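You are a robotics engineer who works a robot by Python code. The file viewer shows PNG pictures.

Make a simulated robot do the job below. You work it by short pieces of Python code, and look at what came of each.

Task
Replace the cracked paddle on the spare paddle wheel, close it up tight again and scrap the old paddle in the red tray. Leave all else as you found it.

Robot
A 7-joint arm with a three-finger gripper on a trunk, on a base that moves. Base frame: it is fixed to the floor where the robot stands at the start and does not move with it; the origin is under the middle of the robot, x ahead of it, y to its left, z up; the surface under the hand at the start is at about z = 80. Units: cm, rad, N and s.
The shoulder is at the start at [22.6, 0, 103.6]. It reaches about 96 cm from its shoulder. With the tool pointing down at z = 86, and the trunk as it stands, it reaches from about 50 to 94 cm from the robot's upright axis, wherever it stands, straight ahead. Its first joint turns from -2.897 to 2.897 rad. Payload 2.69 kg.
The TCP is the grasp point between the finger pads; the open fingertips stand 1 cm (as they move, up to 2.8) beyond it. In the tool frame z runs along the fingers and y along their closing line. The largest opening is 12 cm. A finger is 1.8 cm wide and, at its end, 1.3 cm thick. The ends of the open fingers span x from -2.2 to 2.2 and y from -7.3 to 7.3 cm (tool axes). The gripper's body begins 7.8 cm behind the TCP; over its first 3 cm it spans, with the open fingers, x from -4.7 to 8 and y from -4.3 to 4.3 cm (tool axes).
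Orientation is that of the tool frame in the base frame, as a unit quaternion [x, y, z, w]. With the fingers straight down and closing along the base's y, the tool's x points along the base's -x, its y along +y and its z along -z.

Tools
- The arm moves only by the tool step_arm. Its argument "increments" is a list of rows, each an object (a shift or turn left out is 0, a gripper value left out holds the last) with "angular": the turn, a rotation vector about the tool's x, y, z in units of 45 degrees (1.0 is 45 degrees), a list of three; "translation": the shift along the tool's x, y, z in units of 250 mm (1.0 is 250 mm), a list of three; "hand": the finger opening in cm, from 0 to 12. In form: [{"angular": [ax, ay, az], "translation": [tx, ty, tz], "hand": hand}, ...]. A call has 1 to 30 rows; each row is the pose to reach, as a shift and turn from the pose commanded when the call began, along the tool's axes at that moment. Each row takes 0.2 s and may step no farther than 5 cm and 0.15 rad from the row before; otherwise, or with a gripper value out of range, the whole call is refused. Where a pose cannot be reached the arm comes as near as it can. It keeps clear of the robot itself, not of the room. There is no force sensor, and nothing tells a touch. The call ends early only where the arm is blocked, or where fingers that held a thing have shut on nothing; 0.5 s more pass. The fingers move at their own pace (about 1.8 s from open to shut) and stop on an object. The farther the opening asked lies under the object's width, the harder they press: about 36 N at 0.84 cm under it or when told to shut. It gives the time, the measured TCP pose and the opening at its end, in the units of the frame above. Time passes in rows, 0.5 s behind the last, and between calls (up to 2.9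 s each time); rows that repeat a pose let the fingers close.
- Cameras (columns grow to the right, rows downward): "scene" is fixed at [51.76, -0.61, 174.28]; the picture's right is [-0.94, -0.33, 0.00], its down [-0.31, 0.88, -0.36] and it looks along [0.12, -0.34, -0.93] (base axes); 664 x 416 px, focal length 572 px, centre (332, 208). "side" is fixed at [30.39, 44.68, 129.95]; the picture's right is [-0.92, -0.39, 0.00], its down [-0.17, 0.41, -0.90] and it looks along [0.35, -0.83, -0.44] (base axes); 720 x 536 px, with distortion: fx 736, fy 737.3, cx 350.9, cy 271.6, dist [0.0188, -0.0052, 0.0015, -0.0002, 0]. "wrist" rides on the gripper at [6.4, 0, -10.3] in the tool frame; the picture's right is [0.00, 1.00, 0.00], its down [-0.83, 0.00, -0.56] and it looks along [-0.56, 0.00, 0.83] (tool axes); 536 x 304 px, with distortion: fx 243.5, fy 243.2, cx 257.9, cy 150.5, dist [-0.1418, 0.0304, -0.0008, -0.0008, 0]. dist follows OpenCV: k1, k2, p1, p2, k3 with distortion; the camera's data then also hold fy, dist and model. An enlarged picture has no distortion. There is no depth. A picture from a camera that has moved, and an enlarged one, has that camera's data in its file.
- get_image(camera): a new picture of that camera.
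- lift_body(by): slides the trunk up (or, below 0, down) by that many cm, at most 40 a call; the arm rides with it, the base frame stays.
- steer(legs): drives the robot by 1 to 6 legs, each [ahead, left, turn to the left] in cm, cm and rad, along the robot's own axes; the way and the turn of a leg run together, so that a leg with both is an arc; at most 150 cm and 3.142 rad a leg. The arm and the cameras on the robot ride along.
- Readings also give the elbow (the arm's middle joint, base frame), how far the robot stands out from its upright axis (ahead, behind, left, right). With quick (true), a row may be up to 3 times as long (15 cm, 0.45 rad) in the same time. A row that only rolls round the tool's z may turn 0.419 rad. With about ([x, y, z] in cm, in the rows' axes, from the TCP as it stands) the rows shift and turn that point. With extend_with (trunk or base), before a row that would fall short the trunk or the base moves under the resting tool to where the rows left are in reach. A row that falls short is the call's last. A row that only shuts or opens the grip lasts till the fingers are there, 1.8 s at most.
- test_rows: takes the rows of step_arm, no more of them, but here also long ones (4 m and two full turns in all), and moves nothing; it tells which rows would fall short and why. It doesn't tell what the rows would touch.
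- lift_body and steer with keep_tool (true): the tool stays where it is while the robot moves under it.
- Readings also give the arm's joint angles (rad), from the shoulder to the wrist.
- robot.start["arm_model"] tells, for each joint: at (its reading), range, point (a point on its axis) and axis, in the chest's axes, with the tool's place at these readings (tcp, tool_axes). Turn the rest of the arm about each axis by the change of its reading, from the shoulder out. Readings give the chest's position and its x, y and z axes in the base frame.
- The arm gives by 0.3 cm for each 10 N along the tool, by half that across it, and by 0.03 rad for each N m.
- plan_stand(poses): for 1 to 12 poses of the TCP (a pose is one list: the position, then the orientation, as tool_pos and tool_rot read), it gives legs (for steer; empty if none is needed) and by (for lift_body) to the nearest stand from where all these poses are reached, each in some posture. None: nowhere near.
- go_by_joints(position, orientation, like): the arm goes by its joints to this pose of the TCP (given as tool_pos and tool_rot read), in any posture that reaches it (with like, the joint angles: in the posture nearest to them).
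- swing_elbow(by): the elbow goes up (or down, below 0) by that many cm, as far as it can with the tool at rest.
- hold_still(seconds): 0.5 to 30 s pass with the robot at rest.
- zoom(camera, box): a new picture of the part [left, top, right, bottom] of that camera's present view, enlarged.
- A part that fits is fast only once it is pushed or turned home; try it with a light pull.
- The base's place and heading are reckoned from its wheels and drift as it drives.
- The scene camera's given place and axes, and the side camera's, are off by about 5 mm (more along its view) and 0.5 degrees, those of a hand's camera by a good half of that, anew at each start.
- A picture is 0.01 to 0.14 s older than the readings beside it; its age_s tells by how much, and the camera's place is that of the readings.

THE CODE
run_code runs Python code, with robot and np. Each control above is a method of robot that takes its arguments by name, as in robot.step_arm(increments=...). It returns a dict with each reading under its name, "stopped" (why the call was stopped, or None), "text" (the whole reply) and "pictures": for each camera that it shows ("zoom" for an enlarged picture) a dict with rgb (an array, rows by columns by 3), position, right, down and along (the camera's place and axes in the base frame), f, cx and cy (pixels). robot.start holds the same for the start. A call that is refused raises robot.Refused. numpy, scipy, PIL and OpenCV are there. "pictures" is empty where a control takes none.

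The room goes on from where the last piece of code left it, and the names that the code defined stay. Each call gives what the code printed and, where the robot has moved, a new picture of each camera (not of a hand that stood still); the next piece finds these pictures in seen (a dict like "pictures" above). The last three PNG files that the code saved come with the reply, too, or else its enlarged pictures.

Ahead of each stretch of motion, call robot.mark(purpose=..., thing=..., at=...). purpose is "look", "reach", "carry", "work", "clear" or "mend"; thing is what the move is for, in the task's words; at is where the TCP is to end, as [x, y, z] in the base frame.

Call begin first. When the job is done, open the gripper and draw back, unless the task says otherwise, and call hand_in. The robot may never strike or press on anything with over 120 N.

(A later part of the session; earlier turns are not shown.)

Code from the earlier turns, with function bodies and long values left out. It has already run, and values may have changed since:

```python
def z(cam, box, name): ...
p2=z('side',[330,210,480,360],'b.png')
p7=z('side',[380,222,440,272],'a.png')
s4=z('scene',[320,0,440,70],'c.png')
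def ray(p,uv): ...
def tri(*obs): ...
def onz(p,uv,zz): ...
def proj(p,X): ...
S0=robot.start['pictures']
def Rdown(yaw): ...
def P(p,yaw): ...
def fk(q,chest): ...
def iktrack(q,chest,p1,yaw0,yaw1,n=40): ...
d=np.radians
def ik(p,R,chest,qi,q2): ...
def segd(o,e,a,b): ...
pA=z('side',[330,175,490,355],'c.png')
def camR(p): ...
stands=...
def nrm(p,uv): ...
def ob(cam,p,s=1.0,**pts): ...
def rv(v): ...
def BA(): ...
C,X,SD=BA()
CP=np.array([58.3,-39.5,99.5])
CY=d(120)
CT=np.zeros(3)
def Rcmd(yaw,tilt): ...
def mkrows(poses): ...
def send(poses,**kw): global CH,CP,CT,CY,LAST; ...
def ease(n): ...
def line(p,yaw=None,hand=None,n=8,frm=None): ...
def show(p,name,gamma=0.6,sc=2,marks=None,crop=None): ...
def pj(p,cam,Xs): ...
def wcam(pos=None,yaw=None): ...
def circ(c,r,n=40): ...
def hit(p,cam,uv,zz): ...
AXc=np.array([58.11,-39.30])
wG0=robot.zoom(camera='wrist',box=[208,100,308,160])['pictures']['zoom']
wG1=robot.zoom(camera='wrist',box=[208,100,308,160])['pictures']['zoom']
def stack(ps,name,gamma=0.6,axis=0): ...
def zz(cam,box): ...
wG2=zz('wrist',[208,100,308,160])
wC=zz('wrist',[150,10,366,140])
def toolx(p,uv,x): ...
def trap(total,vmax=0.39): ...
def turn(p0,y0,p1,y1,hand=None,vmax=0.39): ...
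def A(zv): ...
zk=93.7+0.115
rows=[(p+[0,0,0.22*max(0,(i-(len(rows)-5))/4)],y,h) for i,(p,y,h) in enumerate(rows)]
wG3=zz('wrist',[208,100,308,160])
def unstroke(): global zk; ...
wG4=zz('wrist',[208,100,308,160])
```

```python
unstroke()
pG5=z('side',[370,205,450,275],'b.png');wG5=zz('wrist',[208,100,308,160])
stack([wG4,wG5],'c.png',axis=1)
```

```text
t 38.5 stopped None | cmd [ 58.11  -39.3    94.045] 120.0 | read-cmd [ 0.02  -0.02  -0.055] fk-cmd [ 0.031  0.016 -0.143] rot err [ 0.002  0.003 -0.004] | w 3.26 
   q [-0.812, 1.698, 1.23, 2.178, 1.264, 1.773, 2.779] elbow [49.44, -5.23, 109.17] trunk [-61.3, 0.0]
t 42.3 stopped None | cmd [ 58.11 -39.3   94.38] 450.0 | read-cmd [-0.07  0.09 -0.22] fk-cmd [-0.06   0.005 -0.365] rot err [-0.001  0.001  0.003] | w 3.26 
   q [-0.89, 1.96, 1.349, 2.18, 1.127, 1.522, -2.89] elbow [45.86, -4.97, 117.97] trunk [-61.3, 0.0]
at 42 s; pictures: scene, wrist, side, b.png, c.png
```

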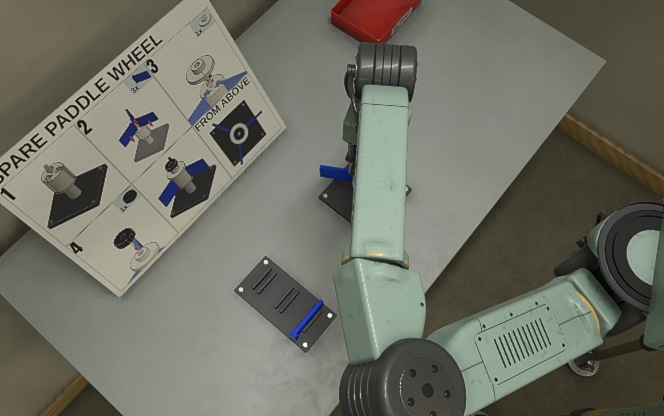

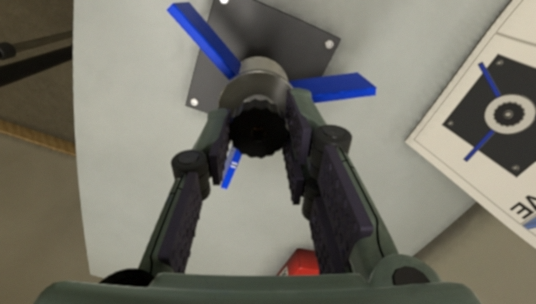

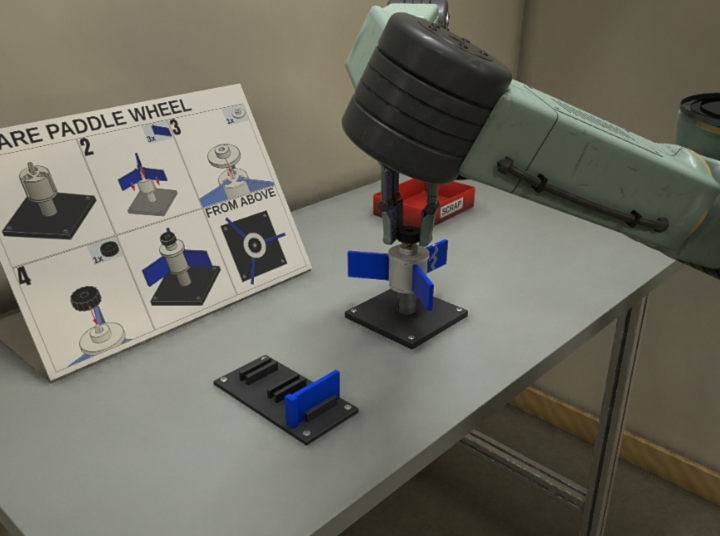

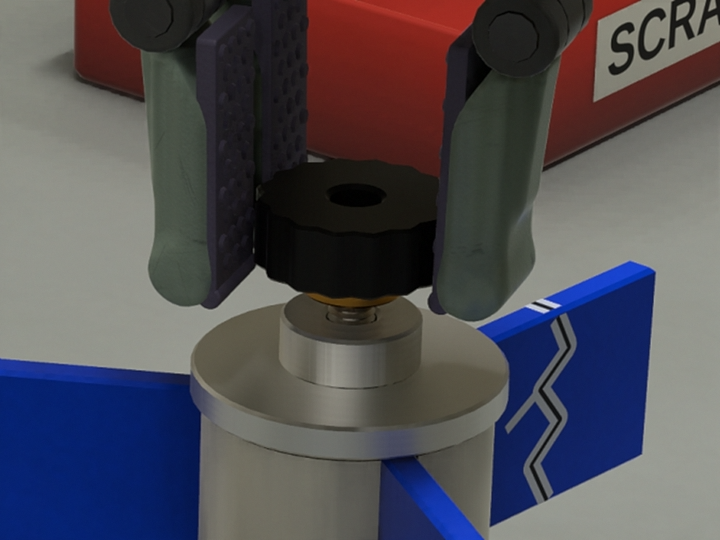

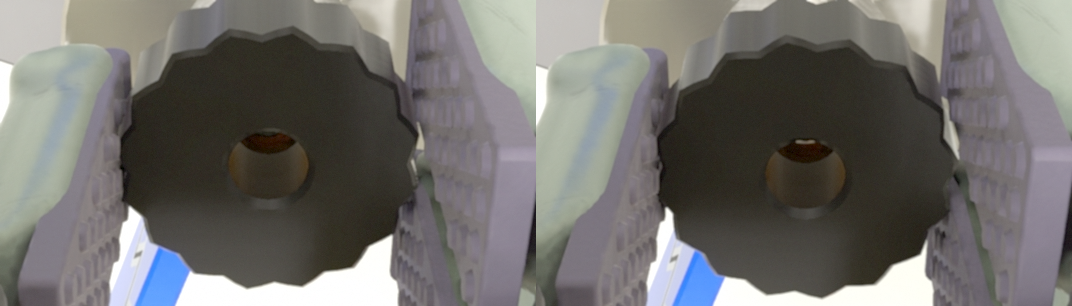

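```python
unstroke()
pG6=z('side',[370,205,450,275],'b.png');wG6=zz('wrist',[208,100,308,160])
stack([wG5,wG6],'c.png',axis=1)
```

```text
t 47.3 stopped None | cmd [ 58.11 -39.3   94.16] 120.0 | read-cmd [-0.04  0.08 -0.02] fk-cmd [ 0.01  -0.015 -0.292] rot err [-0.004  0.    -0.   ] | w 3.26 
   q [-0.819, 1.709, 1.236, 2.18, 1.258, 1.756, 2.779] elbow [49.26, -5.22, 109.6] trunk [-61.3, 0.0]
t 51.1 stopped None | cmd [ 58.11  -39.3    94.495] 450.0 | read-cmd [0.04  0.05  0.085] fk-cmd [ 0.054  0.006 -0.07 ] rot err [ 0.003 -0.003  0.   ] | w 3.26 
   q [-0.894, 1.986, 1.351, 2.173, 1.11, 1.51, -2.876] elbow [45.67, -5.47, 118.72] trunk [-61.3, 0.0]
at 51 s; pictures: scene, wrist, side, b.png, c.png
```

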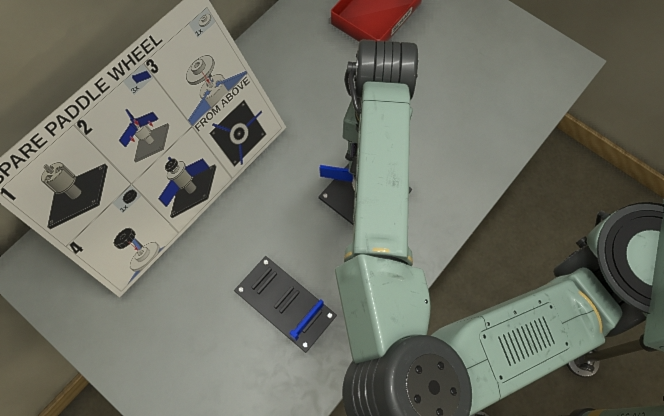

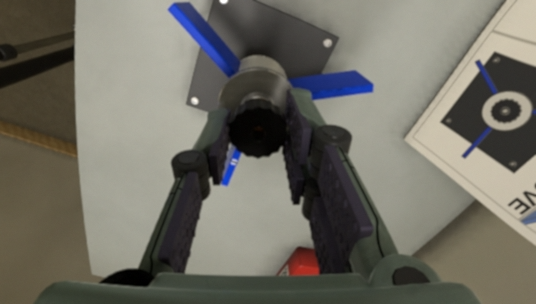

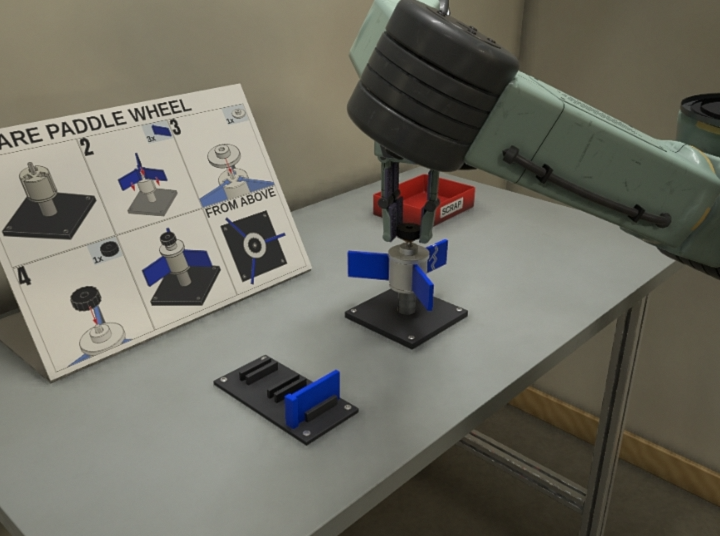

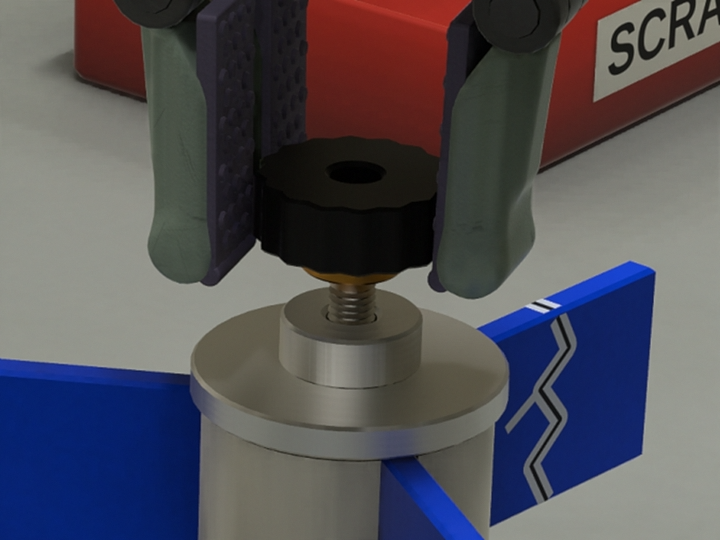

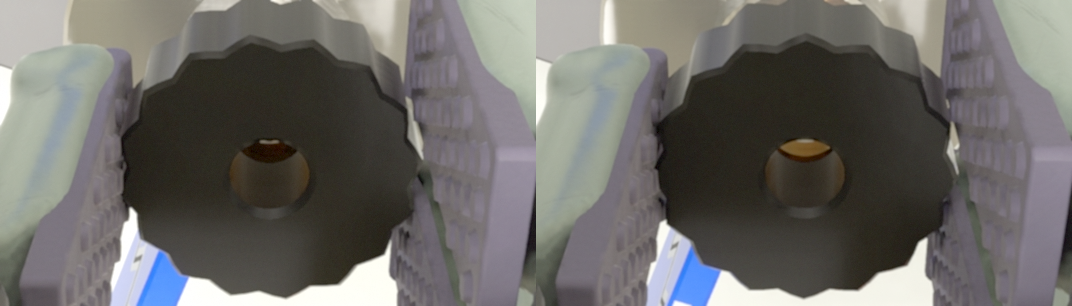

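```python
C,X,SD=BA()
for k in ('knob','cA','t1','t2','t3','nh','nt','r1'): print(k,X[k],SD[k])
def vert(p,cam,uv,xy):
    o,R=cam;dd=R@np.r_[nrm(p,uv),1];t=((np.array(xy)-o[:2])@dd[:2])/(dd[:2]@dd[:2]);return o+dd*t
print('table',vert(p2,C['side'],(387,501),X['cB'][:2]),vert(p2,C['side'],(143,386),X['cA'][:2]),vert(p2,C['side'],(586,381),X['cC'][:2]))
K=X['knob']
show(p7,'a.png',sc=1.5,marks=[(pj(p7,C['side'],circ(K-[0,0,h],r_)),col) for h,r_,col in [(0,1.65,(255,0,0)),(1.2,1.65,(255,0,0)),(1.7,1.2,(0,255,0)),(2.6,1.2,(0,255,0)),(2.6,2.65,(255,255,0)),(3.2,2.7,(255,0,255))]])
```

```text
cost 18.15998654475721 n 208 bad []
scene [ 0.102  0.12  -0.68  -0.001  0.006  0.002] side [-0.035  0.054  0.433  0.001 -0.003  0.   ] 
mount [ 0.424 -0.019  0.085 -0.004  0.002 -0.003 -0.01  -0.005] [0.062 0.044 0.104 0.002 0.002 0.002 0.075 0.042]
0 [ 0.067  0.229 -0.019  0.001 -0.     0.004]
A [-0.021 -0.011  0.005 -0.001 -0.    -0.001]
B [ 0.026  0.018  0.006  0.    -0.    -0.   ]
C [-0.009 -0.022 -0.022 -0.001  0.     0.001]
knob [ 58.123 -39.28   92.181] [0.052 0.07  0.143]
cA [ 65.803 -35.833  80.736] [0.083 0.07  0.184]
t1 [ 66.193 -37.932  88.821] [0.081 0.074 0.155]
t2 [ 52.917 -32.907  88.83 ] [0.064 0.084 0.154]
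t3 [ 55.161 -46.89   88.826] [0.058 0.101 0.155]
nh [ 61.165 -11.336  84.183] [0.098 0.131 0.18 ]
nt [ 58.738 -17.776  84.178] [0.082 0.11  0.179]
r1 [ 72.511 -15.783  80.6  ] [0.128 0.117 0.192]
table [ 54.631 -31.691  79.877] [ 65.782 -35.842  79.86 ] [ 50.434 -42.736  79.875]
at 51 s; pictures: a.png
```

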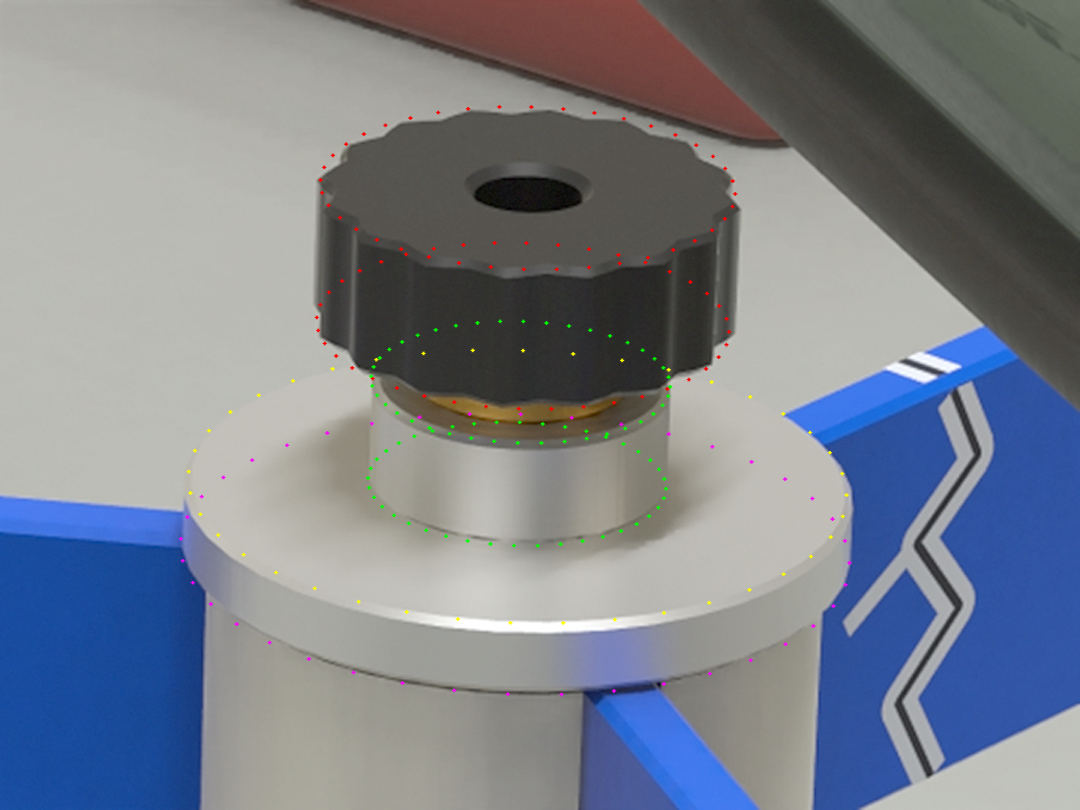

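```python
def path(way,yaw=None,hand=None,vmax=3.2,acc=0.7,rad=3.0,yspan=(0.15,0.85),hspan=0.0,tilt=None):
    """rounded polyline from the commanded pose through way; rows with a trapezoid speed profile"""
    W=[CP.copy()]+[np.array(w,float) for w in way];pts=[W[0]]
    rads=rad if hasattr(rad,'__len__') else [rad]*len(W)
    for i in range(1,len(W)-1):
        a,b,c=W[i-1],W[i],W[i+1];la,lc=np.linalg.norm(a-b),np.linalg.norm(c-b)
        ra=min(rads[i-1],la*(0.95 if i==1 else .5));rc=min(rads[i-1],lc*(0.95 if i==len(W)-2 else .5))
        s,e=b+(a-b)/la*ra,b+(c-b)/lc*rc
        pts+=[(1-t)**2*s+2*t*(1-t)*b+t*t*e for t in np.linspace(0,1,20)]
    pts=np.array(pts+[W[-1]]);L=np.r_[0,np.cumsum(np.linalg.norm(np.diff(pts,axis=0),axis=1))]
    yaw=CY if yaw is None else yaw;tl=CT if tilt is None else np.array(tilt,float)
    for n in range(3,31):
        i=np.arange(n);v=np.minimum(np.minimum((i+.5)*acc,(n-i-.5)*acc),vmax)
        s=np.cumsum(v)/v.sum();u=np.clip(((i+1)/n-yspan[0])/(yspan[1]-yspan[0]),0,1);u=u*u*(3-2*u)
        if v.sum()>=L[-1] and np.abs(np.diff(np.r_[0,u])).max()*(abs(yaw-CY)+np.linalg.norm(tl-CT))<0.145: break
    return [(np.array([np.interp(s[j]*L[-1],L,pts[:,k]) for k in range(3)]),CY+(yaw-CY)*u[j],hand if (j+1)/n>hspan else None,CT+(tl-CT)*u[j]) for j in range(n)]
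KN=np.array([70.0,-29.6])
robot.mark(purpose='carry',thing='knob (set aside on the table)',at=[70.0,-29.6,83.12])
rows=path([A(97.5),np.r_[KN,93],np.r_[KN,83.12]],yaw=d(431),rad=[1.8,5],acc=0.5)
print(len(rows))
send(rows)
def around(cam,Xw,hw,hh=None):
    u=pj(S0[cam],C[cam],Xw)[0];hh=hh or hw*0.7
    return zz(cam,[int(u[0]-hw),int(u[1]-hh),int(u[0]+hw),int(u[1]+hh)])
pk=around('side',np.r_[KN,82],50);show(pk,'a.png',sc=1,marks=[(pj(pk,C['side'],circ(np.r_[KN,79.95],.9)),(255,0,0))])
wG7=zz('wrist',[208,100,308,160]);stack([wG6,wG7],'b.png',axis=1)
pS=z('side',[380,222,440,272],'c.png')
```

```text
15
t 54.3 stopped None | cmd [ 70.   -29.6   83.12] 431.0 | read-cmd [-0.04  0.11 -0.01] fk-cmd [-0.094  0.065 -0.184] rot err [0.002 0.001 0.006] | w 3.26 
   q [-0.934, 1.737, 1.611, 1.908, 1.428, 1.482, -2.203] elbow [46.2, -2.04, 109.37] trunk [-61.3, 0.0]
at 54 s; pictures: scene, wrist, side, a.png, b.png, c.png
```

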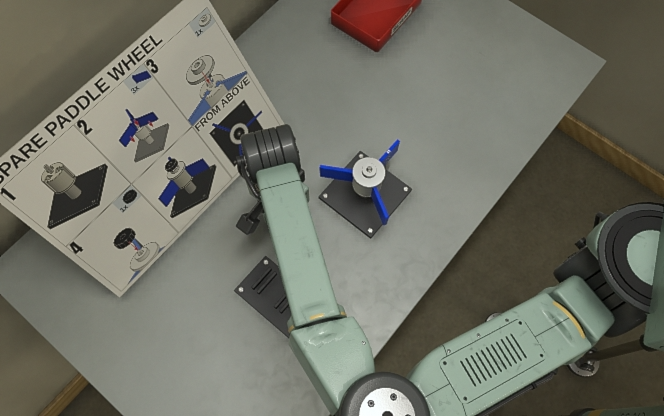

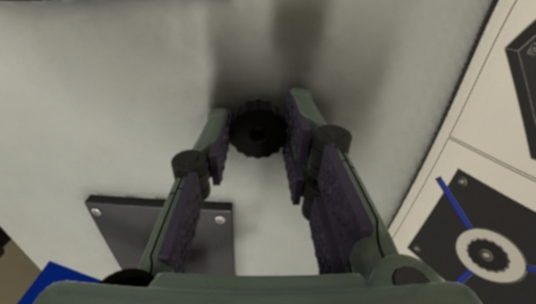

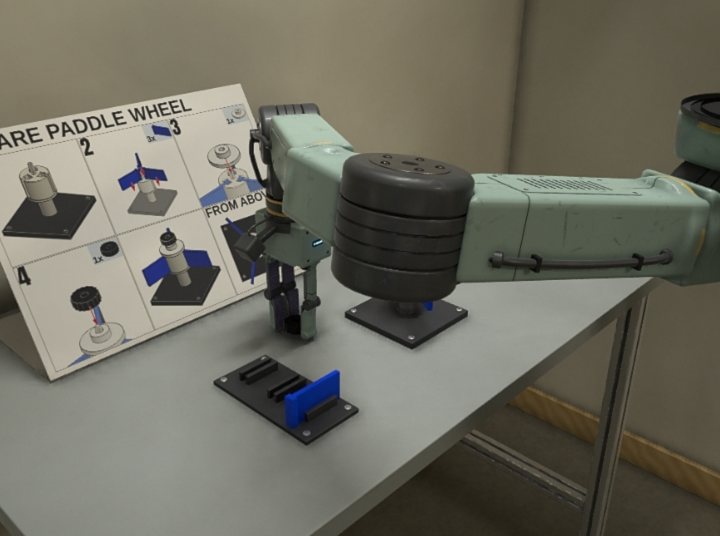

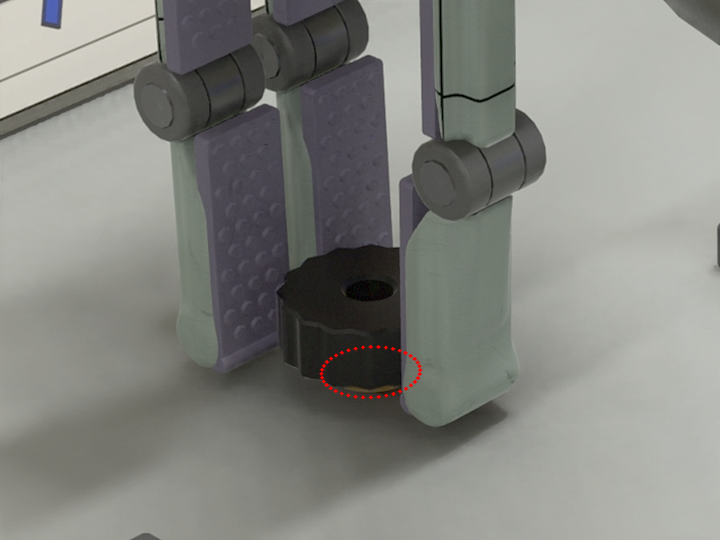

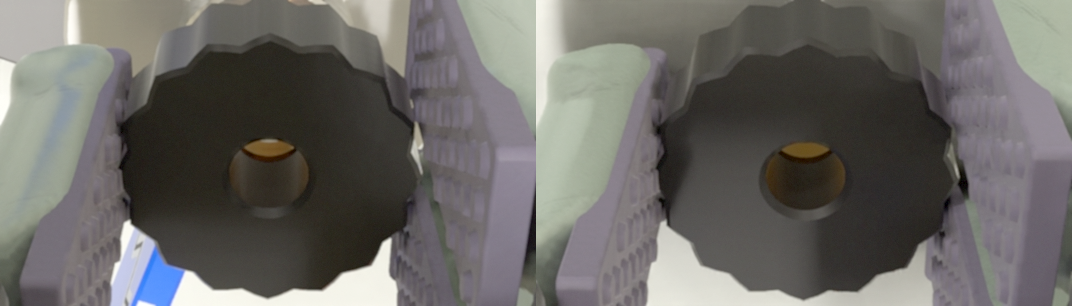

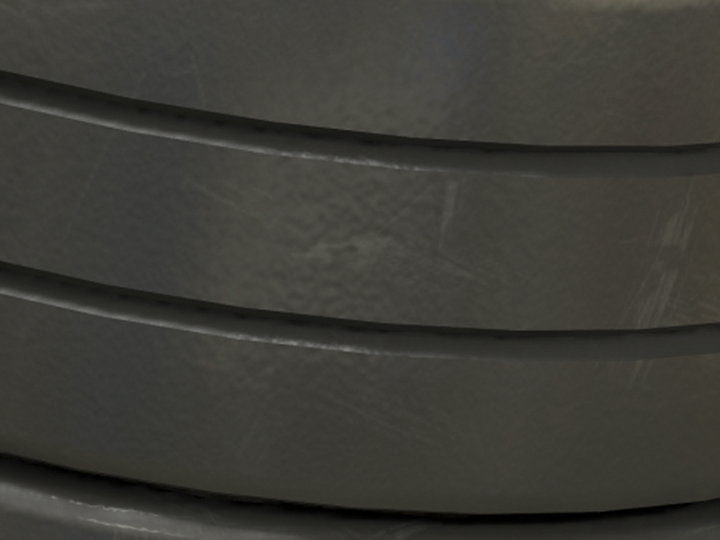

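```python
sW=zz('scene',[310,125,420,245])
robot.mark(purpose='clear',thing='knob',at=[70.0,-29.6,83.1])
send([(np.r_[KN,83.07],CY,None),(np.r_[KN,83.07],CY,4.4)])
wG8=zz('wrist',[208,100,308,160]);stack([wG7,wG8],'b.png',axis=1)
robot.mark(purpose='reach',thing='cap of the paddle wheel',at=[58.11,-39.30,92.68])
send(path([np.r_[KN,93],A(97.3),A(92.68)],rad=[5,2],acc=0.55))
pW=z('side',[370,205,450,275],'a.png');wW=zz('wrist',[188,80,328,170])
show(wW,'c.png',marks=[(pj(wW,wcam(),circ(A(90.44),1.2)),(255,0,0)),(pj(wW,wcam(),circ(A(89.55),2.7)),(0,255,0))])
```

```text
t 55.0 stopped None | cmd [ 70.   -29.6   83.07] 431.0 | read-cmd [0.01 0.12 0.05] fk-cmd [-0.034  0.013 -0.123] rot err [ 0.     0.003 -0.002] | w 4.36 
   q [-0.932, 1.737, 1.611, 1.906, 1.428, 1.482, -2.196] elbow [46.66, -2.41, 109.56] trunk [-61.3, 0.0]
t 58.4 stopped None | cmd [ 58.11 -39.3   92.68] 431.0 | read-cmd [-0.15  0.05 -0.03] fk-cmd [-0.073 -0.018 -0.174] rot err [0.    0.003 0.001] | w 4.36 
   q [-0.878, 1.922, 1.372, 2.196, 1.171, 1.524, -2.574] elbow [46.29, -5.12, 116.45] trunk [-61.3, 0.0]
at 58 s; pictures: scene, wrist, side, b.png, a.png, c.png
```

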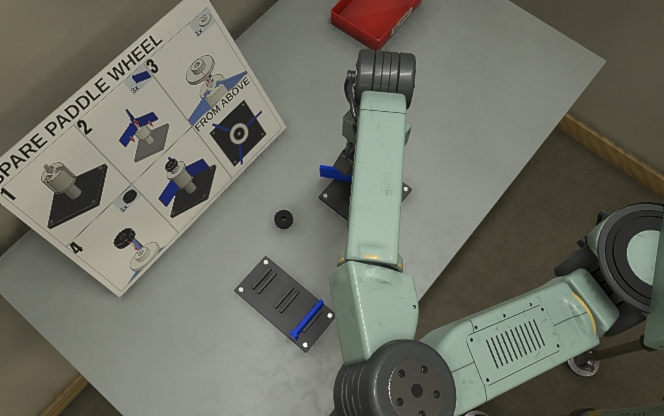

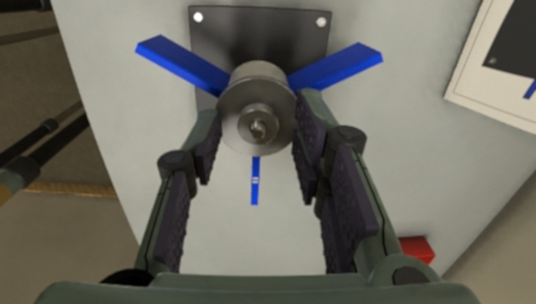

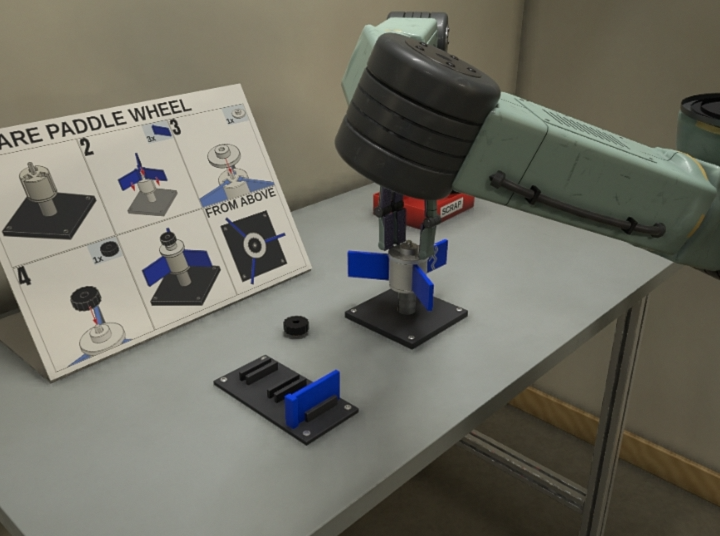

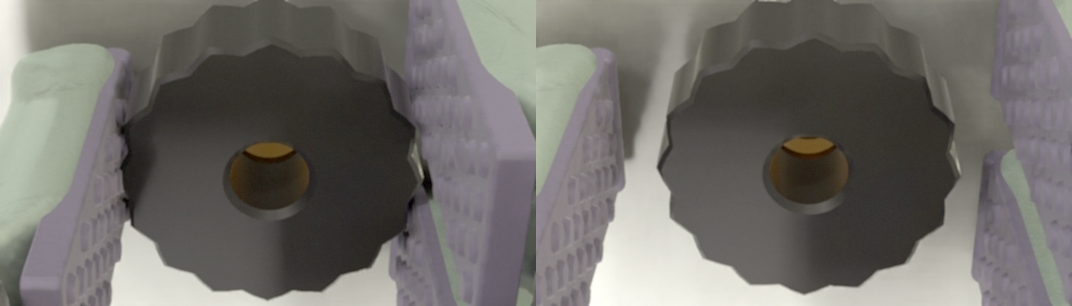

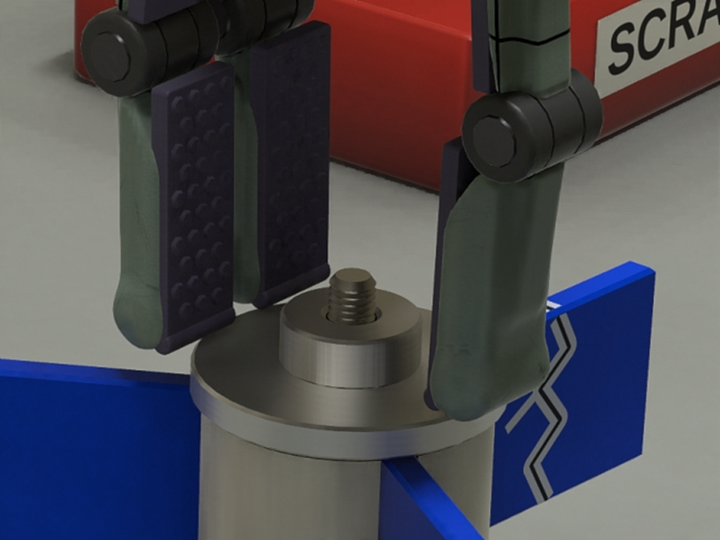

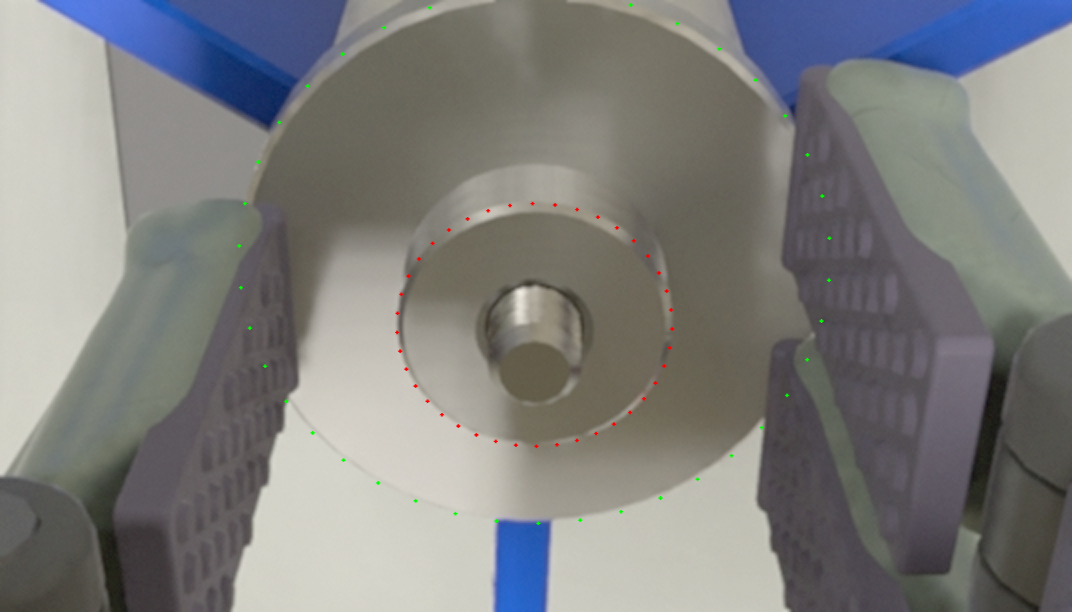

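```python
wD=zz('wrist',[125,0,395,215]);stands['D']=(CP.copy(),Rdown(CY).as_matrix(),[.04]*3,[.002]*3)
show(wD,'a.png',marks=[(pj(wD,wcam(),[X[k] for k in ('sA','sB','cA','cB','t1','t2','t3','crack')]),(255,0,0))])
WS=np.array([61.8,-26.8])
robot.mark(purpose='carry',thing='cap (set aside on the table)',at=[61.8,-26.8,83.62])
r=send([(CP,CY,0.0)])
wW1=zz('wrist',[208,95,308,155])
if 2.0<r['gripper_width']<2.6:
    rows=path([A(98.0),np.r_[WS,95],np.r_[WS,83.62]],rad=[2.2,4],acc=0.4)
    print(len(rows));send(rows)
    wW2=zz('wrist',[208,95,308,155]);stack([wW1,wW2],'b.png',axis=1)
    pk=around('side',np.r_[WS,82],50);show(pk,'c.png',sc=1,marks=[(pj(pk,C['side'],circ(np.r_[WS,79.95],2.7)),(255,0,0))])
```

```text
t 59.3 stopped None | cmd [ 58.11 -39.3   92.68] 431.0 | read-cmd [-0.16  0.05 -0.04] fk-cmd [-0.073 -0.018 -0.174] rot err [ 0.     0.003 -0.002] | w 2.29 
   q [-0.878, 1.922, 1.372, 2.196, 1.171, 1.524, -2.574] elbow [46.61, -4.74, 116.68] trunk [-61.3, 0.0]
17
t 63.0 stopped None | cmd [ 61.8  -26.8   83.62] 431.0 | read-cmd [ 0.   -0.03  0.02] fk-cmd [-0.07  -0.064 -0.23 ] rot err [0.    0.003 0.001] | w 2.23 
   q [-1.145, 1.719, 1.548, 2.187, 1.436, 1.506, -2.271] elbow [40.35, 2.1, 108.95] trunk [-61.3, 0.0]
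at 63 s; pictures: scene, wrist, side, a.png, b.png, c.png
```

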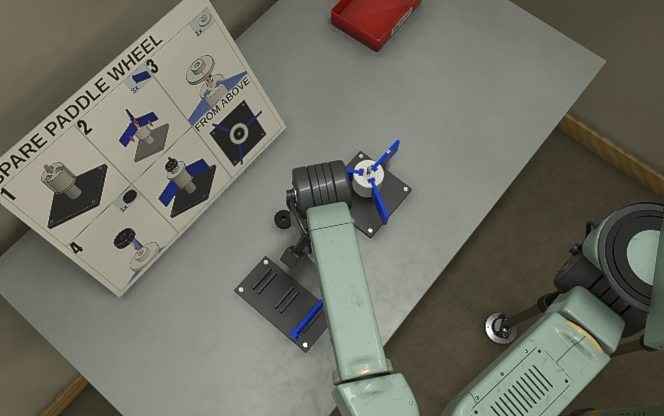

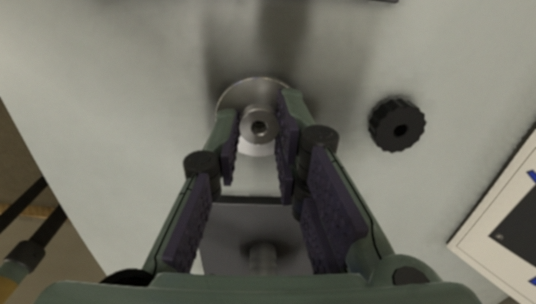

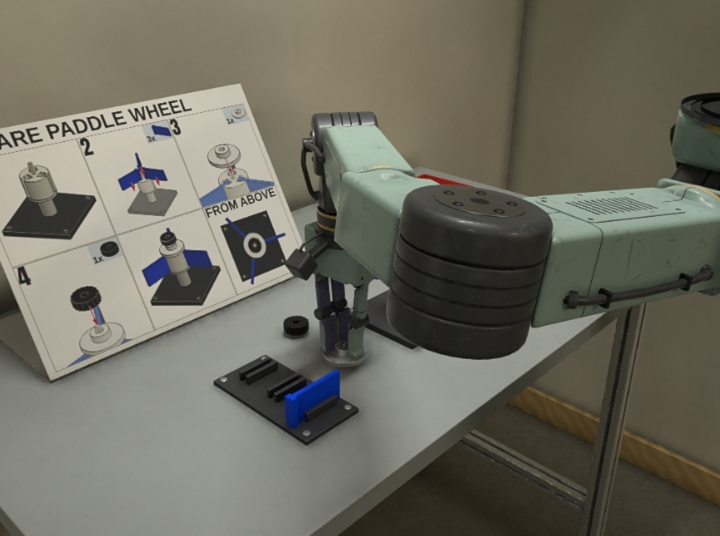

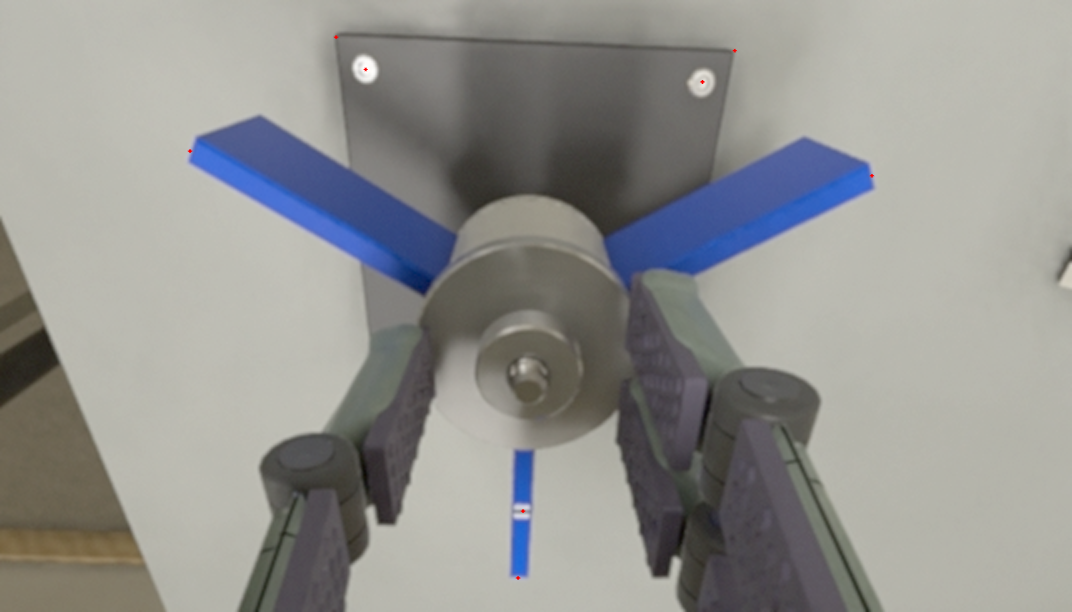

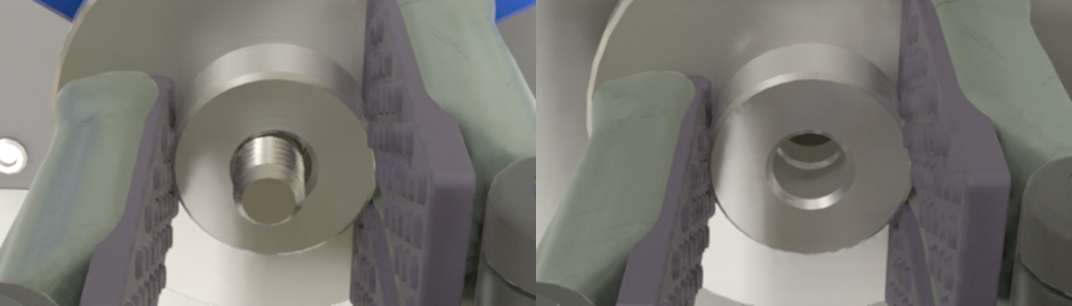

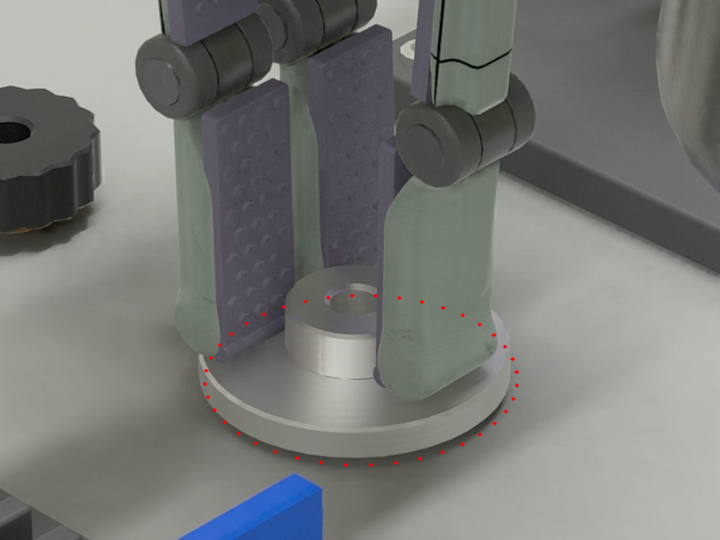

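```python
ob('D',wD,0.6,sB=(182.3,34),sA=(350.5,41),cB=(167.5,16.7),cA=(367,24.5),t2=(96,74.5),t1=(435.5,87.7),t3=(259.3,288),crack=(260.3,255.5))
sH=z('scene',[340,135,415,205],'a.png')
robot.mark(purpose='clear',thing='cap',at=[61.8,-26.8,83.55])
send([(np.r_[WS,83.53],CY,None),(np.r_[WS,83.53],CY,3.4)])
wW3=zz('wrist',[208,95,308,155])
YP=d(429.3);U3=-np.array([np.cos(YP),np.sin(YP)])
GP=np.array([58.11,-39.29])+5.2*U3;print(GP)
robot.mark(purpose='reach',thing='cracked paddle',at=[float(GP[0]),float(GP[1]),89.65])
send(path([np.r_[WS,96.5],np.r_[GP,97.0],np.r_[GP,89.65]],yaw=YP,rad=[4,2.5],acc=0.55))
wE=zz('wrist',[188,0,328,140]);show(wE,'b.png')
pE=z('side',[375,215,465,300],'c.png')
```

```text
t 63.9 stopped None | cmd [ 61.8  -26.8   83.53] 431.0 | read-cmd [-0.01 -0.03  0.13] fk-cmd [-0.07  -0.064 -0.14 ] rot err [ 0.     0.003 -0.002] | w 3.36 
   q [-1.145, 1.719, 1.548, 2.187, 1.436, 1.506, -2.271] elbow [40.35, 2.1, 108.95] trunk [-61.3, 0.0]
[ 56.272 -44.154]
t 67.8 stopped None | cmd [ 56.272 -44.154  89.65 ] 429.3 | read-cmd [ 0.018 -0.096 -0.11 ] fk-cmd [ 0.033 -0.033 -0.259] rot err [-0.004  0.002  0.003] | w 3.36 
   q [-0.728, 1.868, 1.433, 2.224, 1.25, 1.496, -2.71] elbow [50.34, -8.57, 114.28] trunk [-61.3, 0.0]
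at 68 s; pictures: scene, wrist, side, a.png, b.png, c.png
```

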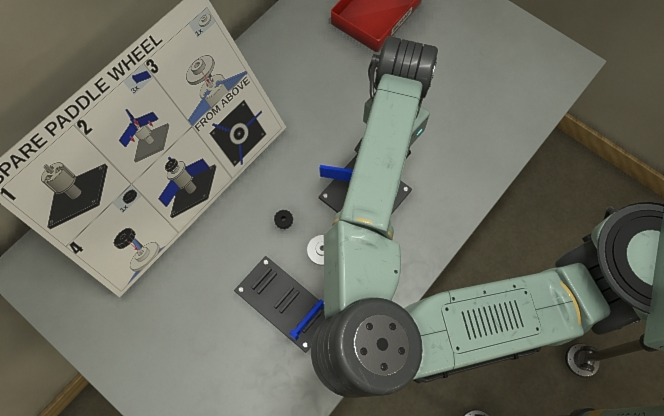

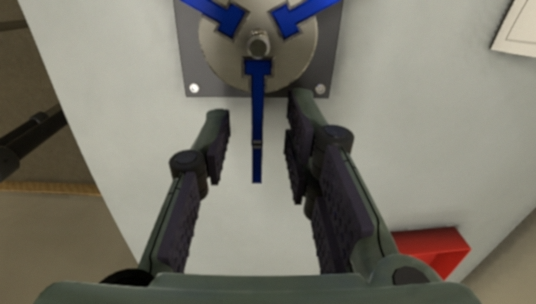

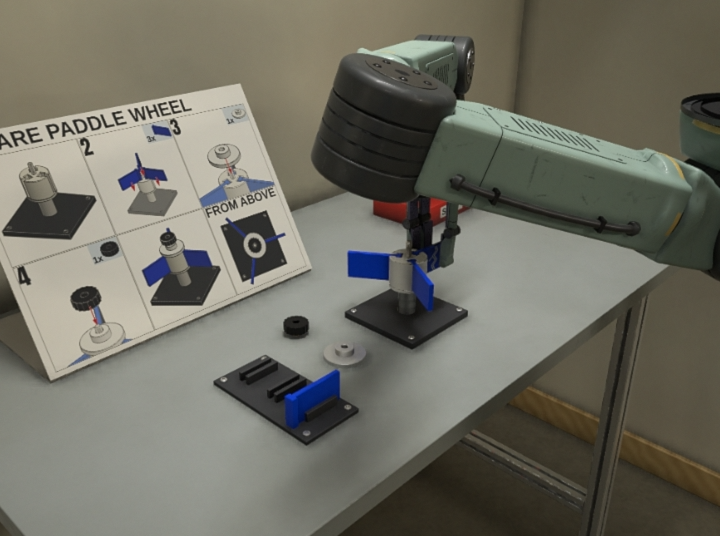

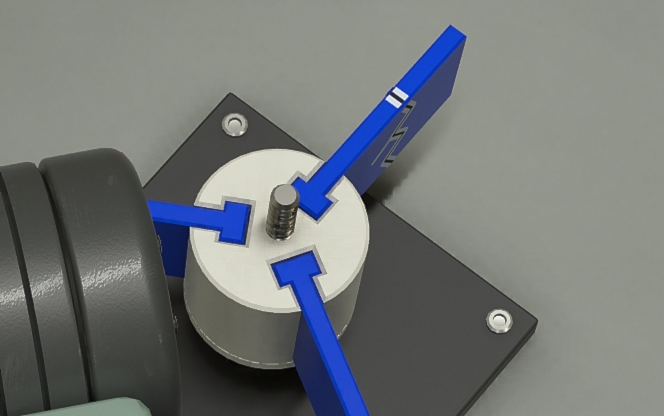

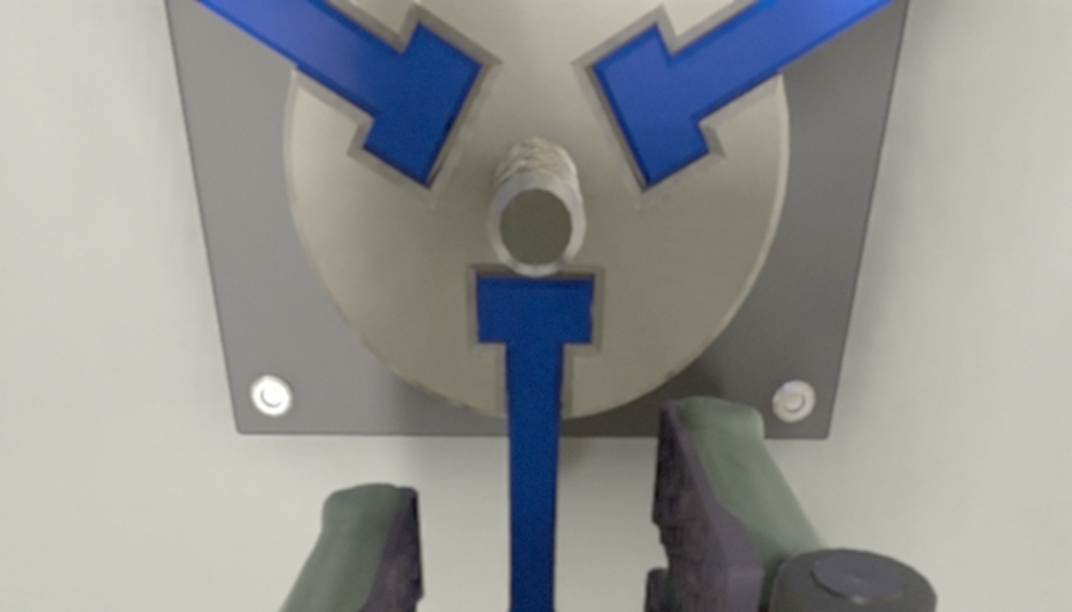

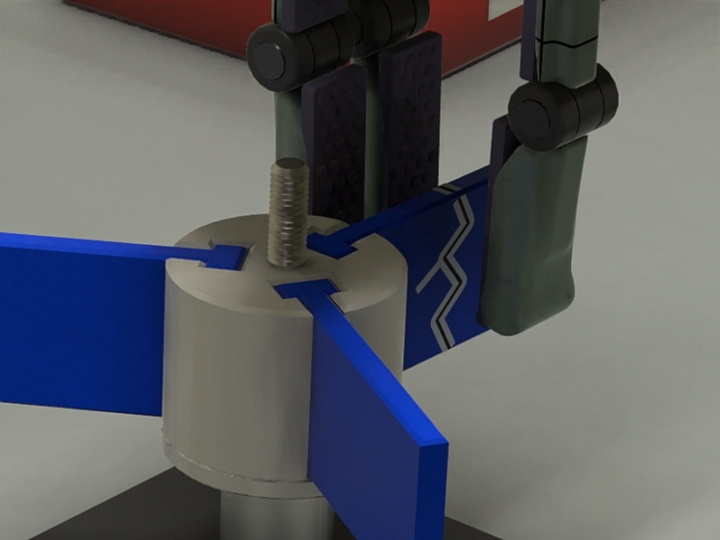

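```python
stands['E']=(CP.copy(),Rdown(CY).as_matrix(),[.04]*3,[.002]*3)
ob('E',wE,0.7,sC=(135.3,197.5),sD=(396.5,200.3),cC=(118.5,216.5),cD=(414,219),stud=(267.7,113));ob('side',pE,1,stud=(289,163));ob('scene',sH,1,stud=(285,195),sC=(499,320),sD=(235,124),cC=(538,320),cD=(230,93));ob('D',wW,1,stud=(266.7,186))
def tri2(*obs):
    A_=np.zeros((3,3));b=np.zeros(3)
    for p,cam,uv in obs:
        o,R=cam;dd=R@np.r_[nrm(p,uv),1];dd/=np.linalg.norm(dd);M=np.eye(3)-np.outer(dd,dd);A_+=M;b+=M@o
    return np.linalg.solve(A_,b)
tn=tri2((pA,C['side'],(405,105)),(s4,C['scene'],(325,222)));tl=tri2((pA,C['side'],(250,58)),(s4,C['scene'],(62,56)));tr=hit(pA,C['side'],(554,42),tn[2])
print(tn,tl,tr,'centre',(tl+tr)/2)
robot.mark(purpose='carry',thing='cracked paddle (to the red tray)',at=[68.6,-78.0,85.0])
r=send([(CP,CY,0.0)])
wRef=zz('wrist',[213,35,303,95]);wRef2=zz('wrist',[188,30,328,200]);show(wRef,'a.png');show(wRef2,'b.png')
pRef=zz('side',[385,220,455,280])
if 0.25<r['gripper_width']<0.9:
    send(line(np.r_[GP,94.3],n=8))
    pE2=z('side',[375,205,465,290],'c.png')
    wRef3=zz('wrist',[213,35,303,95]);stack([wRef,wRef3],'a.png',axis=1)
    wRef4=zz('wrist',[198,0,318,90]);show(wRef4,'b.png')
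```

```text
[ 65.286 -69.222  83.566] [ 76.261 -72.929  83.592] [ 60.148 -82.887  83.566] centre [ 68.204 -77.908  83.579]
t 69.0 stopped None | cmd [ 56.272 -44.154  89.65 ] 429.3 | read-cmd [ 0.008 -0.096 -0.12 ] fk-cmd [ 0.033 -0.033 -0.259] rot err [-0.004  0.002  0.006] | w 0.61 
   q [-0.728, 1.868, 1.433, 2.224, 1.25, 1.496, -2.71] elbow [50.39, -8.49, 114.52] trunk [-61.3, 0.0]
t 70.8 stopped None | cmd [ 56.272 -44.154  94.3  ] 429.3 | read-cmd [ 0.048  0.044 -0.01 ] fk-cmd [ 0.04  -0.048 -0.23 ] rot err [-0.006  0.001  0.006] | w 0.61 
   q [-0.738, 1.908, 1.325, 2.178, 1.154, 1.567, -2.688] elbow [49.88, -8.4, 116.41] trunk [-61.3, 0.0]
at 71 s; pictures: scene, wrist, side, c.png, a.png, b.png
```

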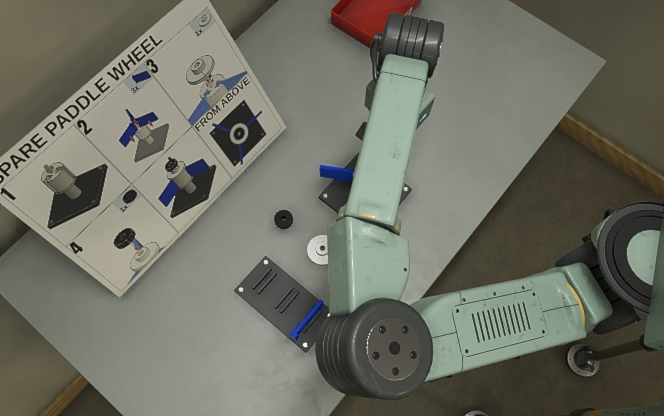

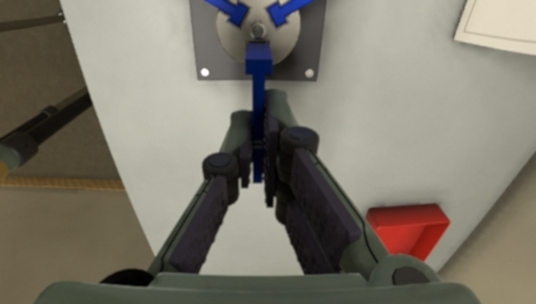

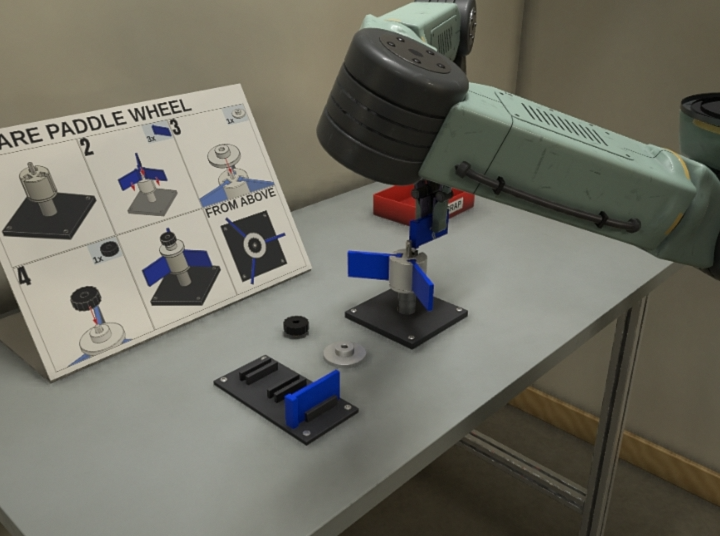

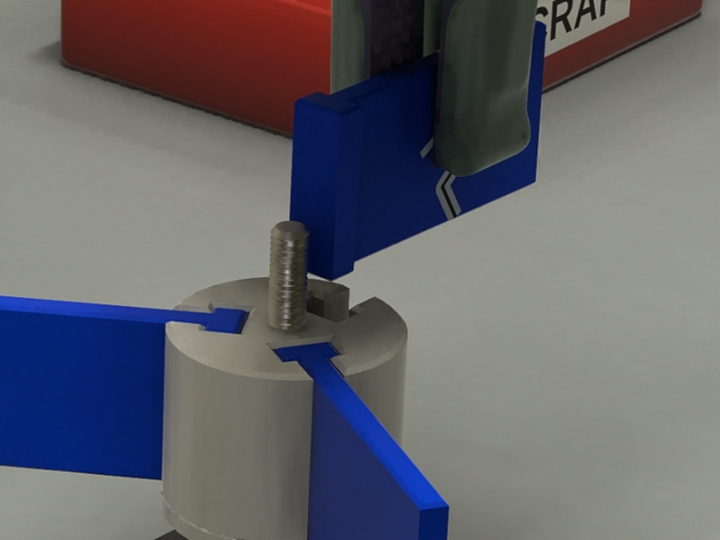

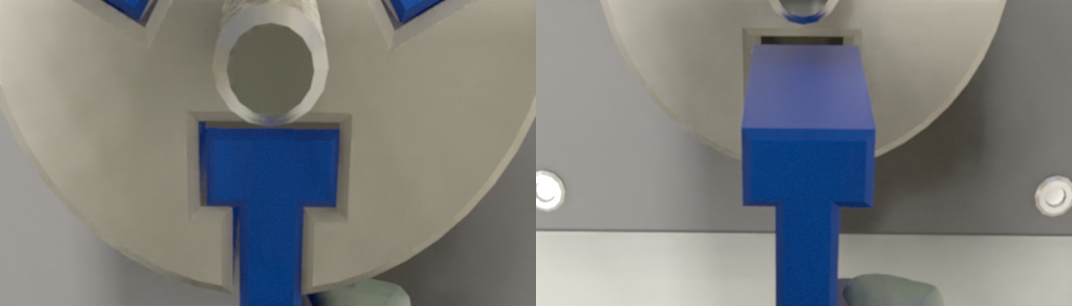

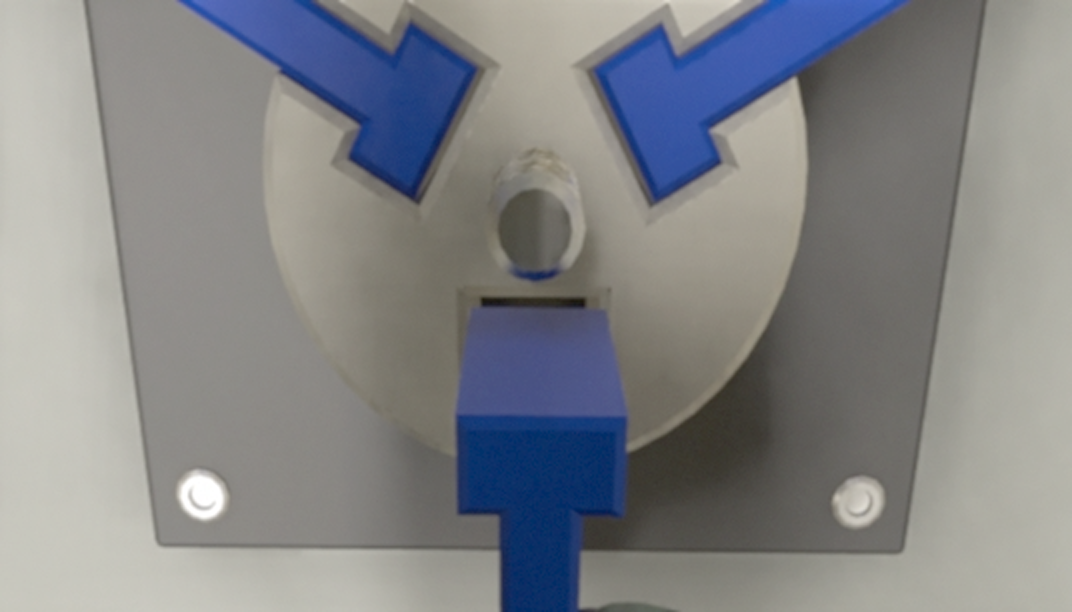

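```python
hb=vert(p2,C['side'],(154,241),X['t1'][:2]+[-0.05,0.3]);print('paddle bottom',hb)
TRY=np.array([68.05,-78.2]);zt=89.65-(hb[2]-80.27);print(zt)
robot.mark(purpose='carry',thing='cracked paddle (to the red tray)',at=[68.05,-78.2,float(zt)])
rows=path([np.r_[TRY,93.5],np.r_[TRY,zt]],rad=[4],acc=0.6,vmax=4.0)
t_=robot.test_rows(increments=mkrows(rows))['text'];print(len(rows),t_)
if t_.startswith('every'):
    send(rows)
    pT=z('side',[360,140,490,240],'a.png');wT=zz('wrist',[213,35,303,95]);stack([wRef3,wT],'b.png',axis=1)
    sH2=z('scene',[340,145,400,205],'c.png')
```

```text
paddle bottom [ 66.091 -37.654  85.105]
84.81483293977386
18 every row is in reach
t 74.7 stopped None | cmd [ 68.05  -78.2    84.815] 429.3 | read-cmd [ 0.06   0.13  -0.075] fk-cmd [ 0.06  -0.025 -0.297] rot err [-0.003 -0.002  0.001] | w 0.61 
   q [0.36, 1.733, 1.737, 0.956, 1.344, 1.527, -2.503] elbow [54.79, -44.24, 108.63] trunk [-61.3, 0.0]
at 75 s; pictures: scene, wrist, side, a.png, b.png, c.png
```

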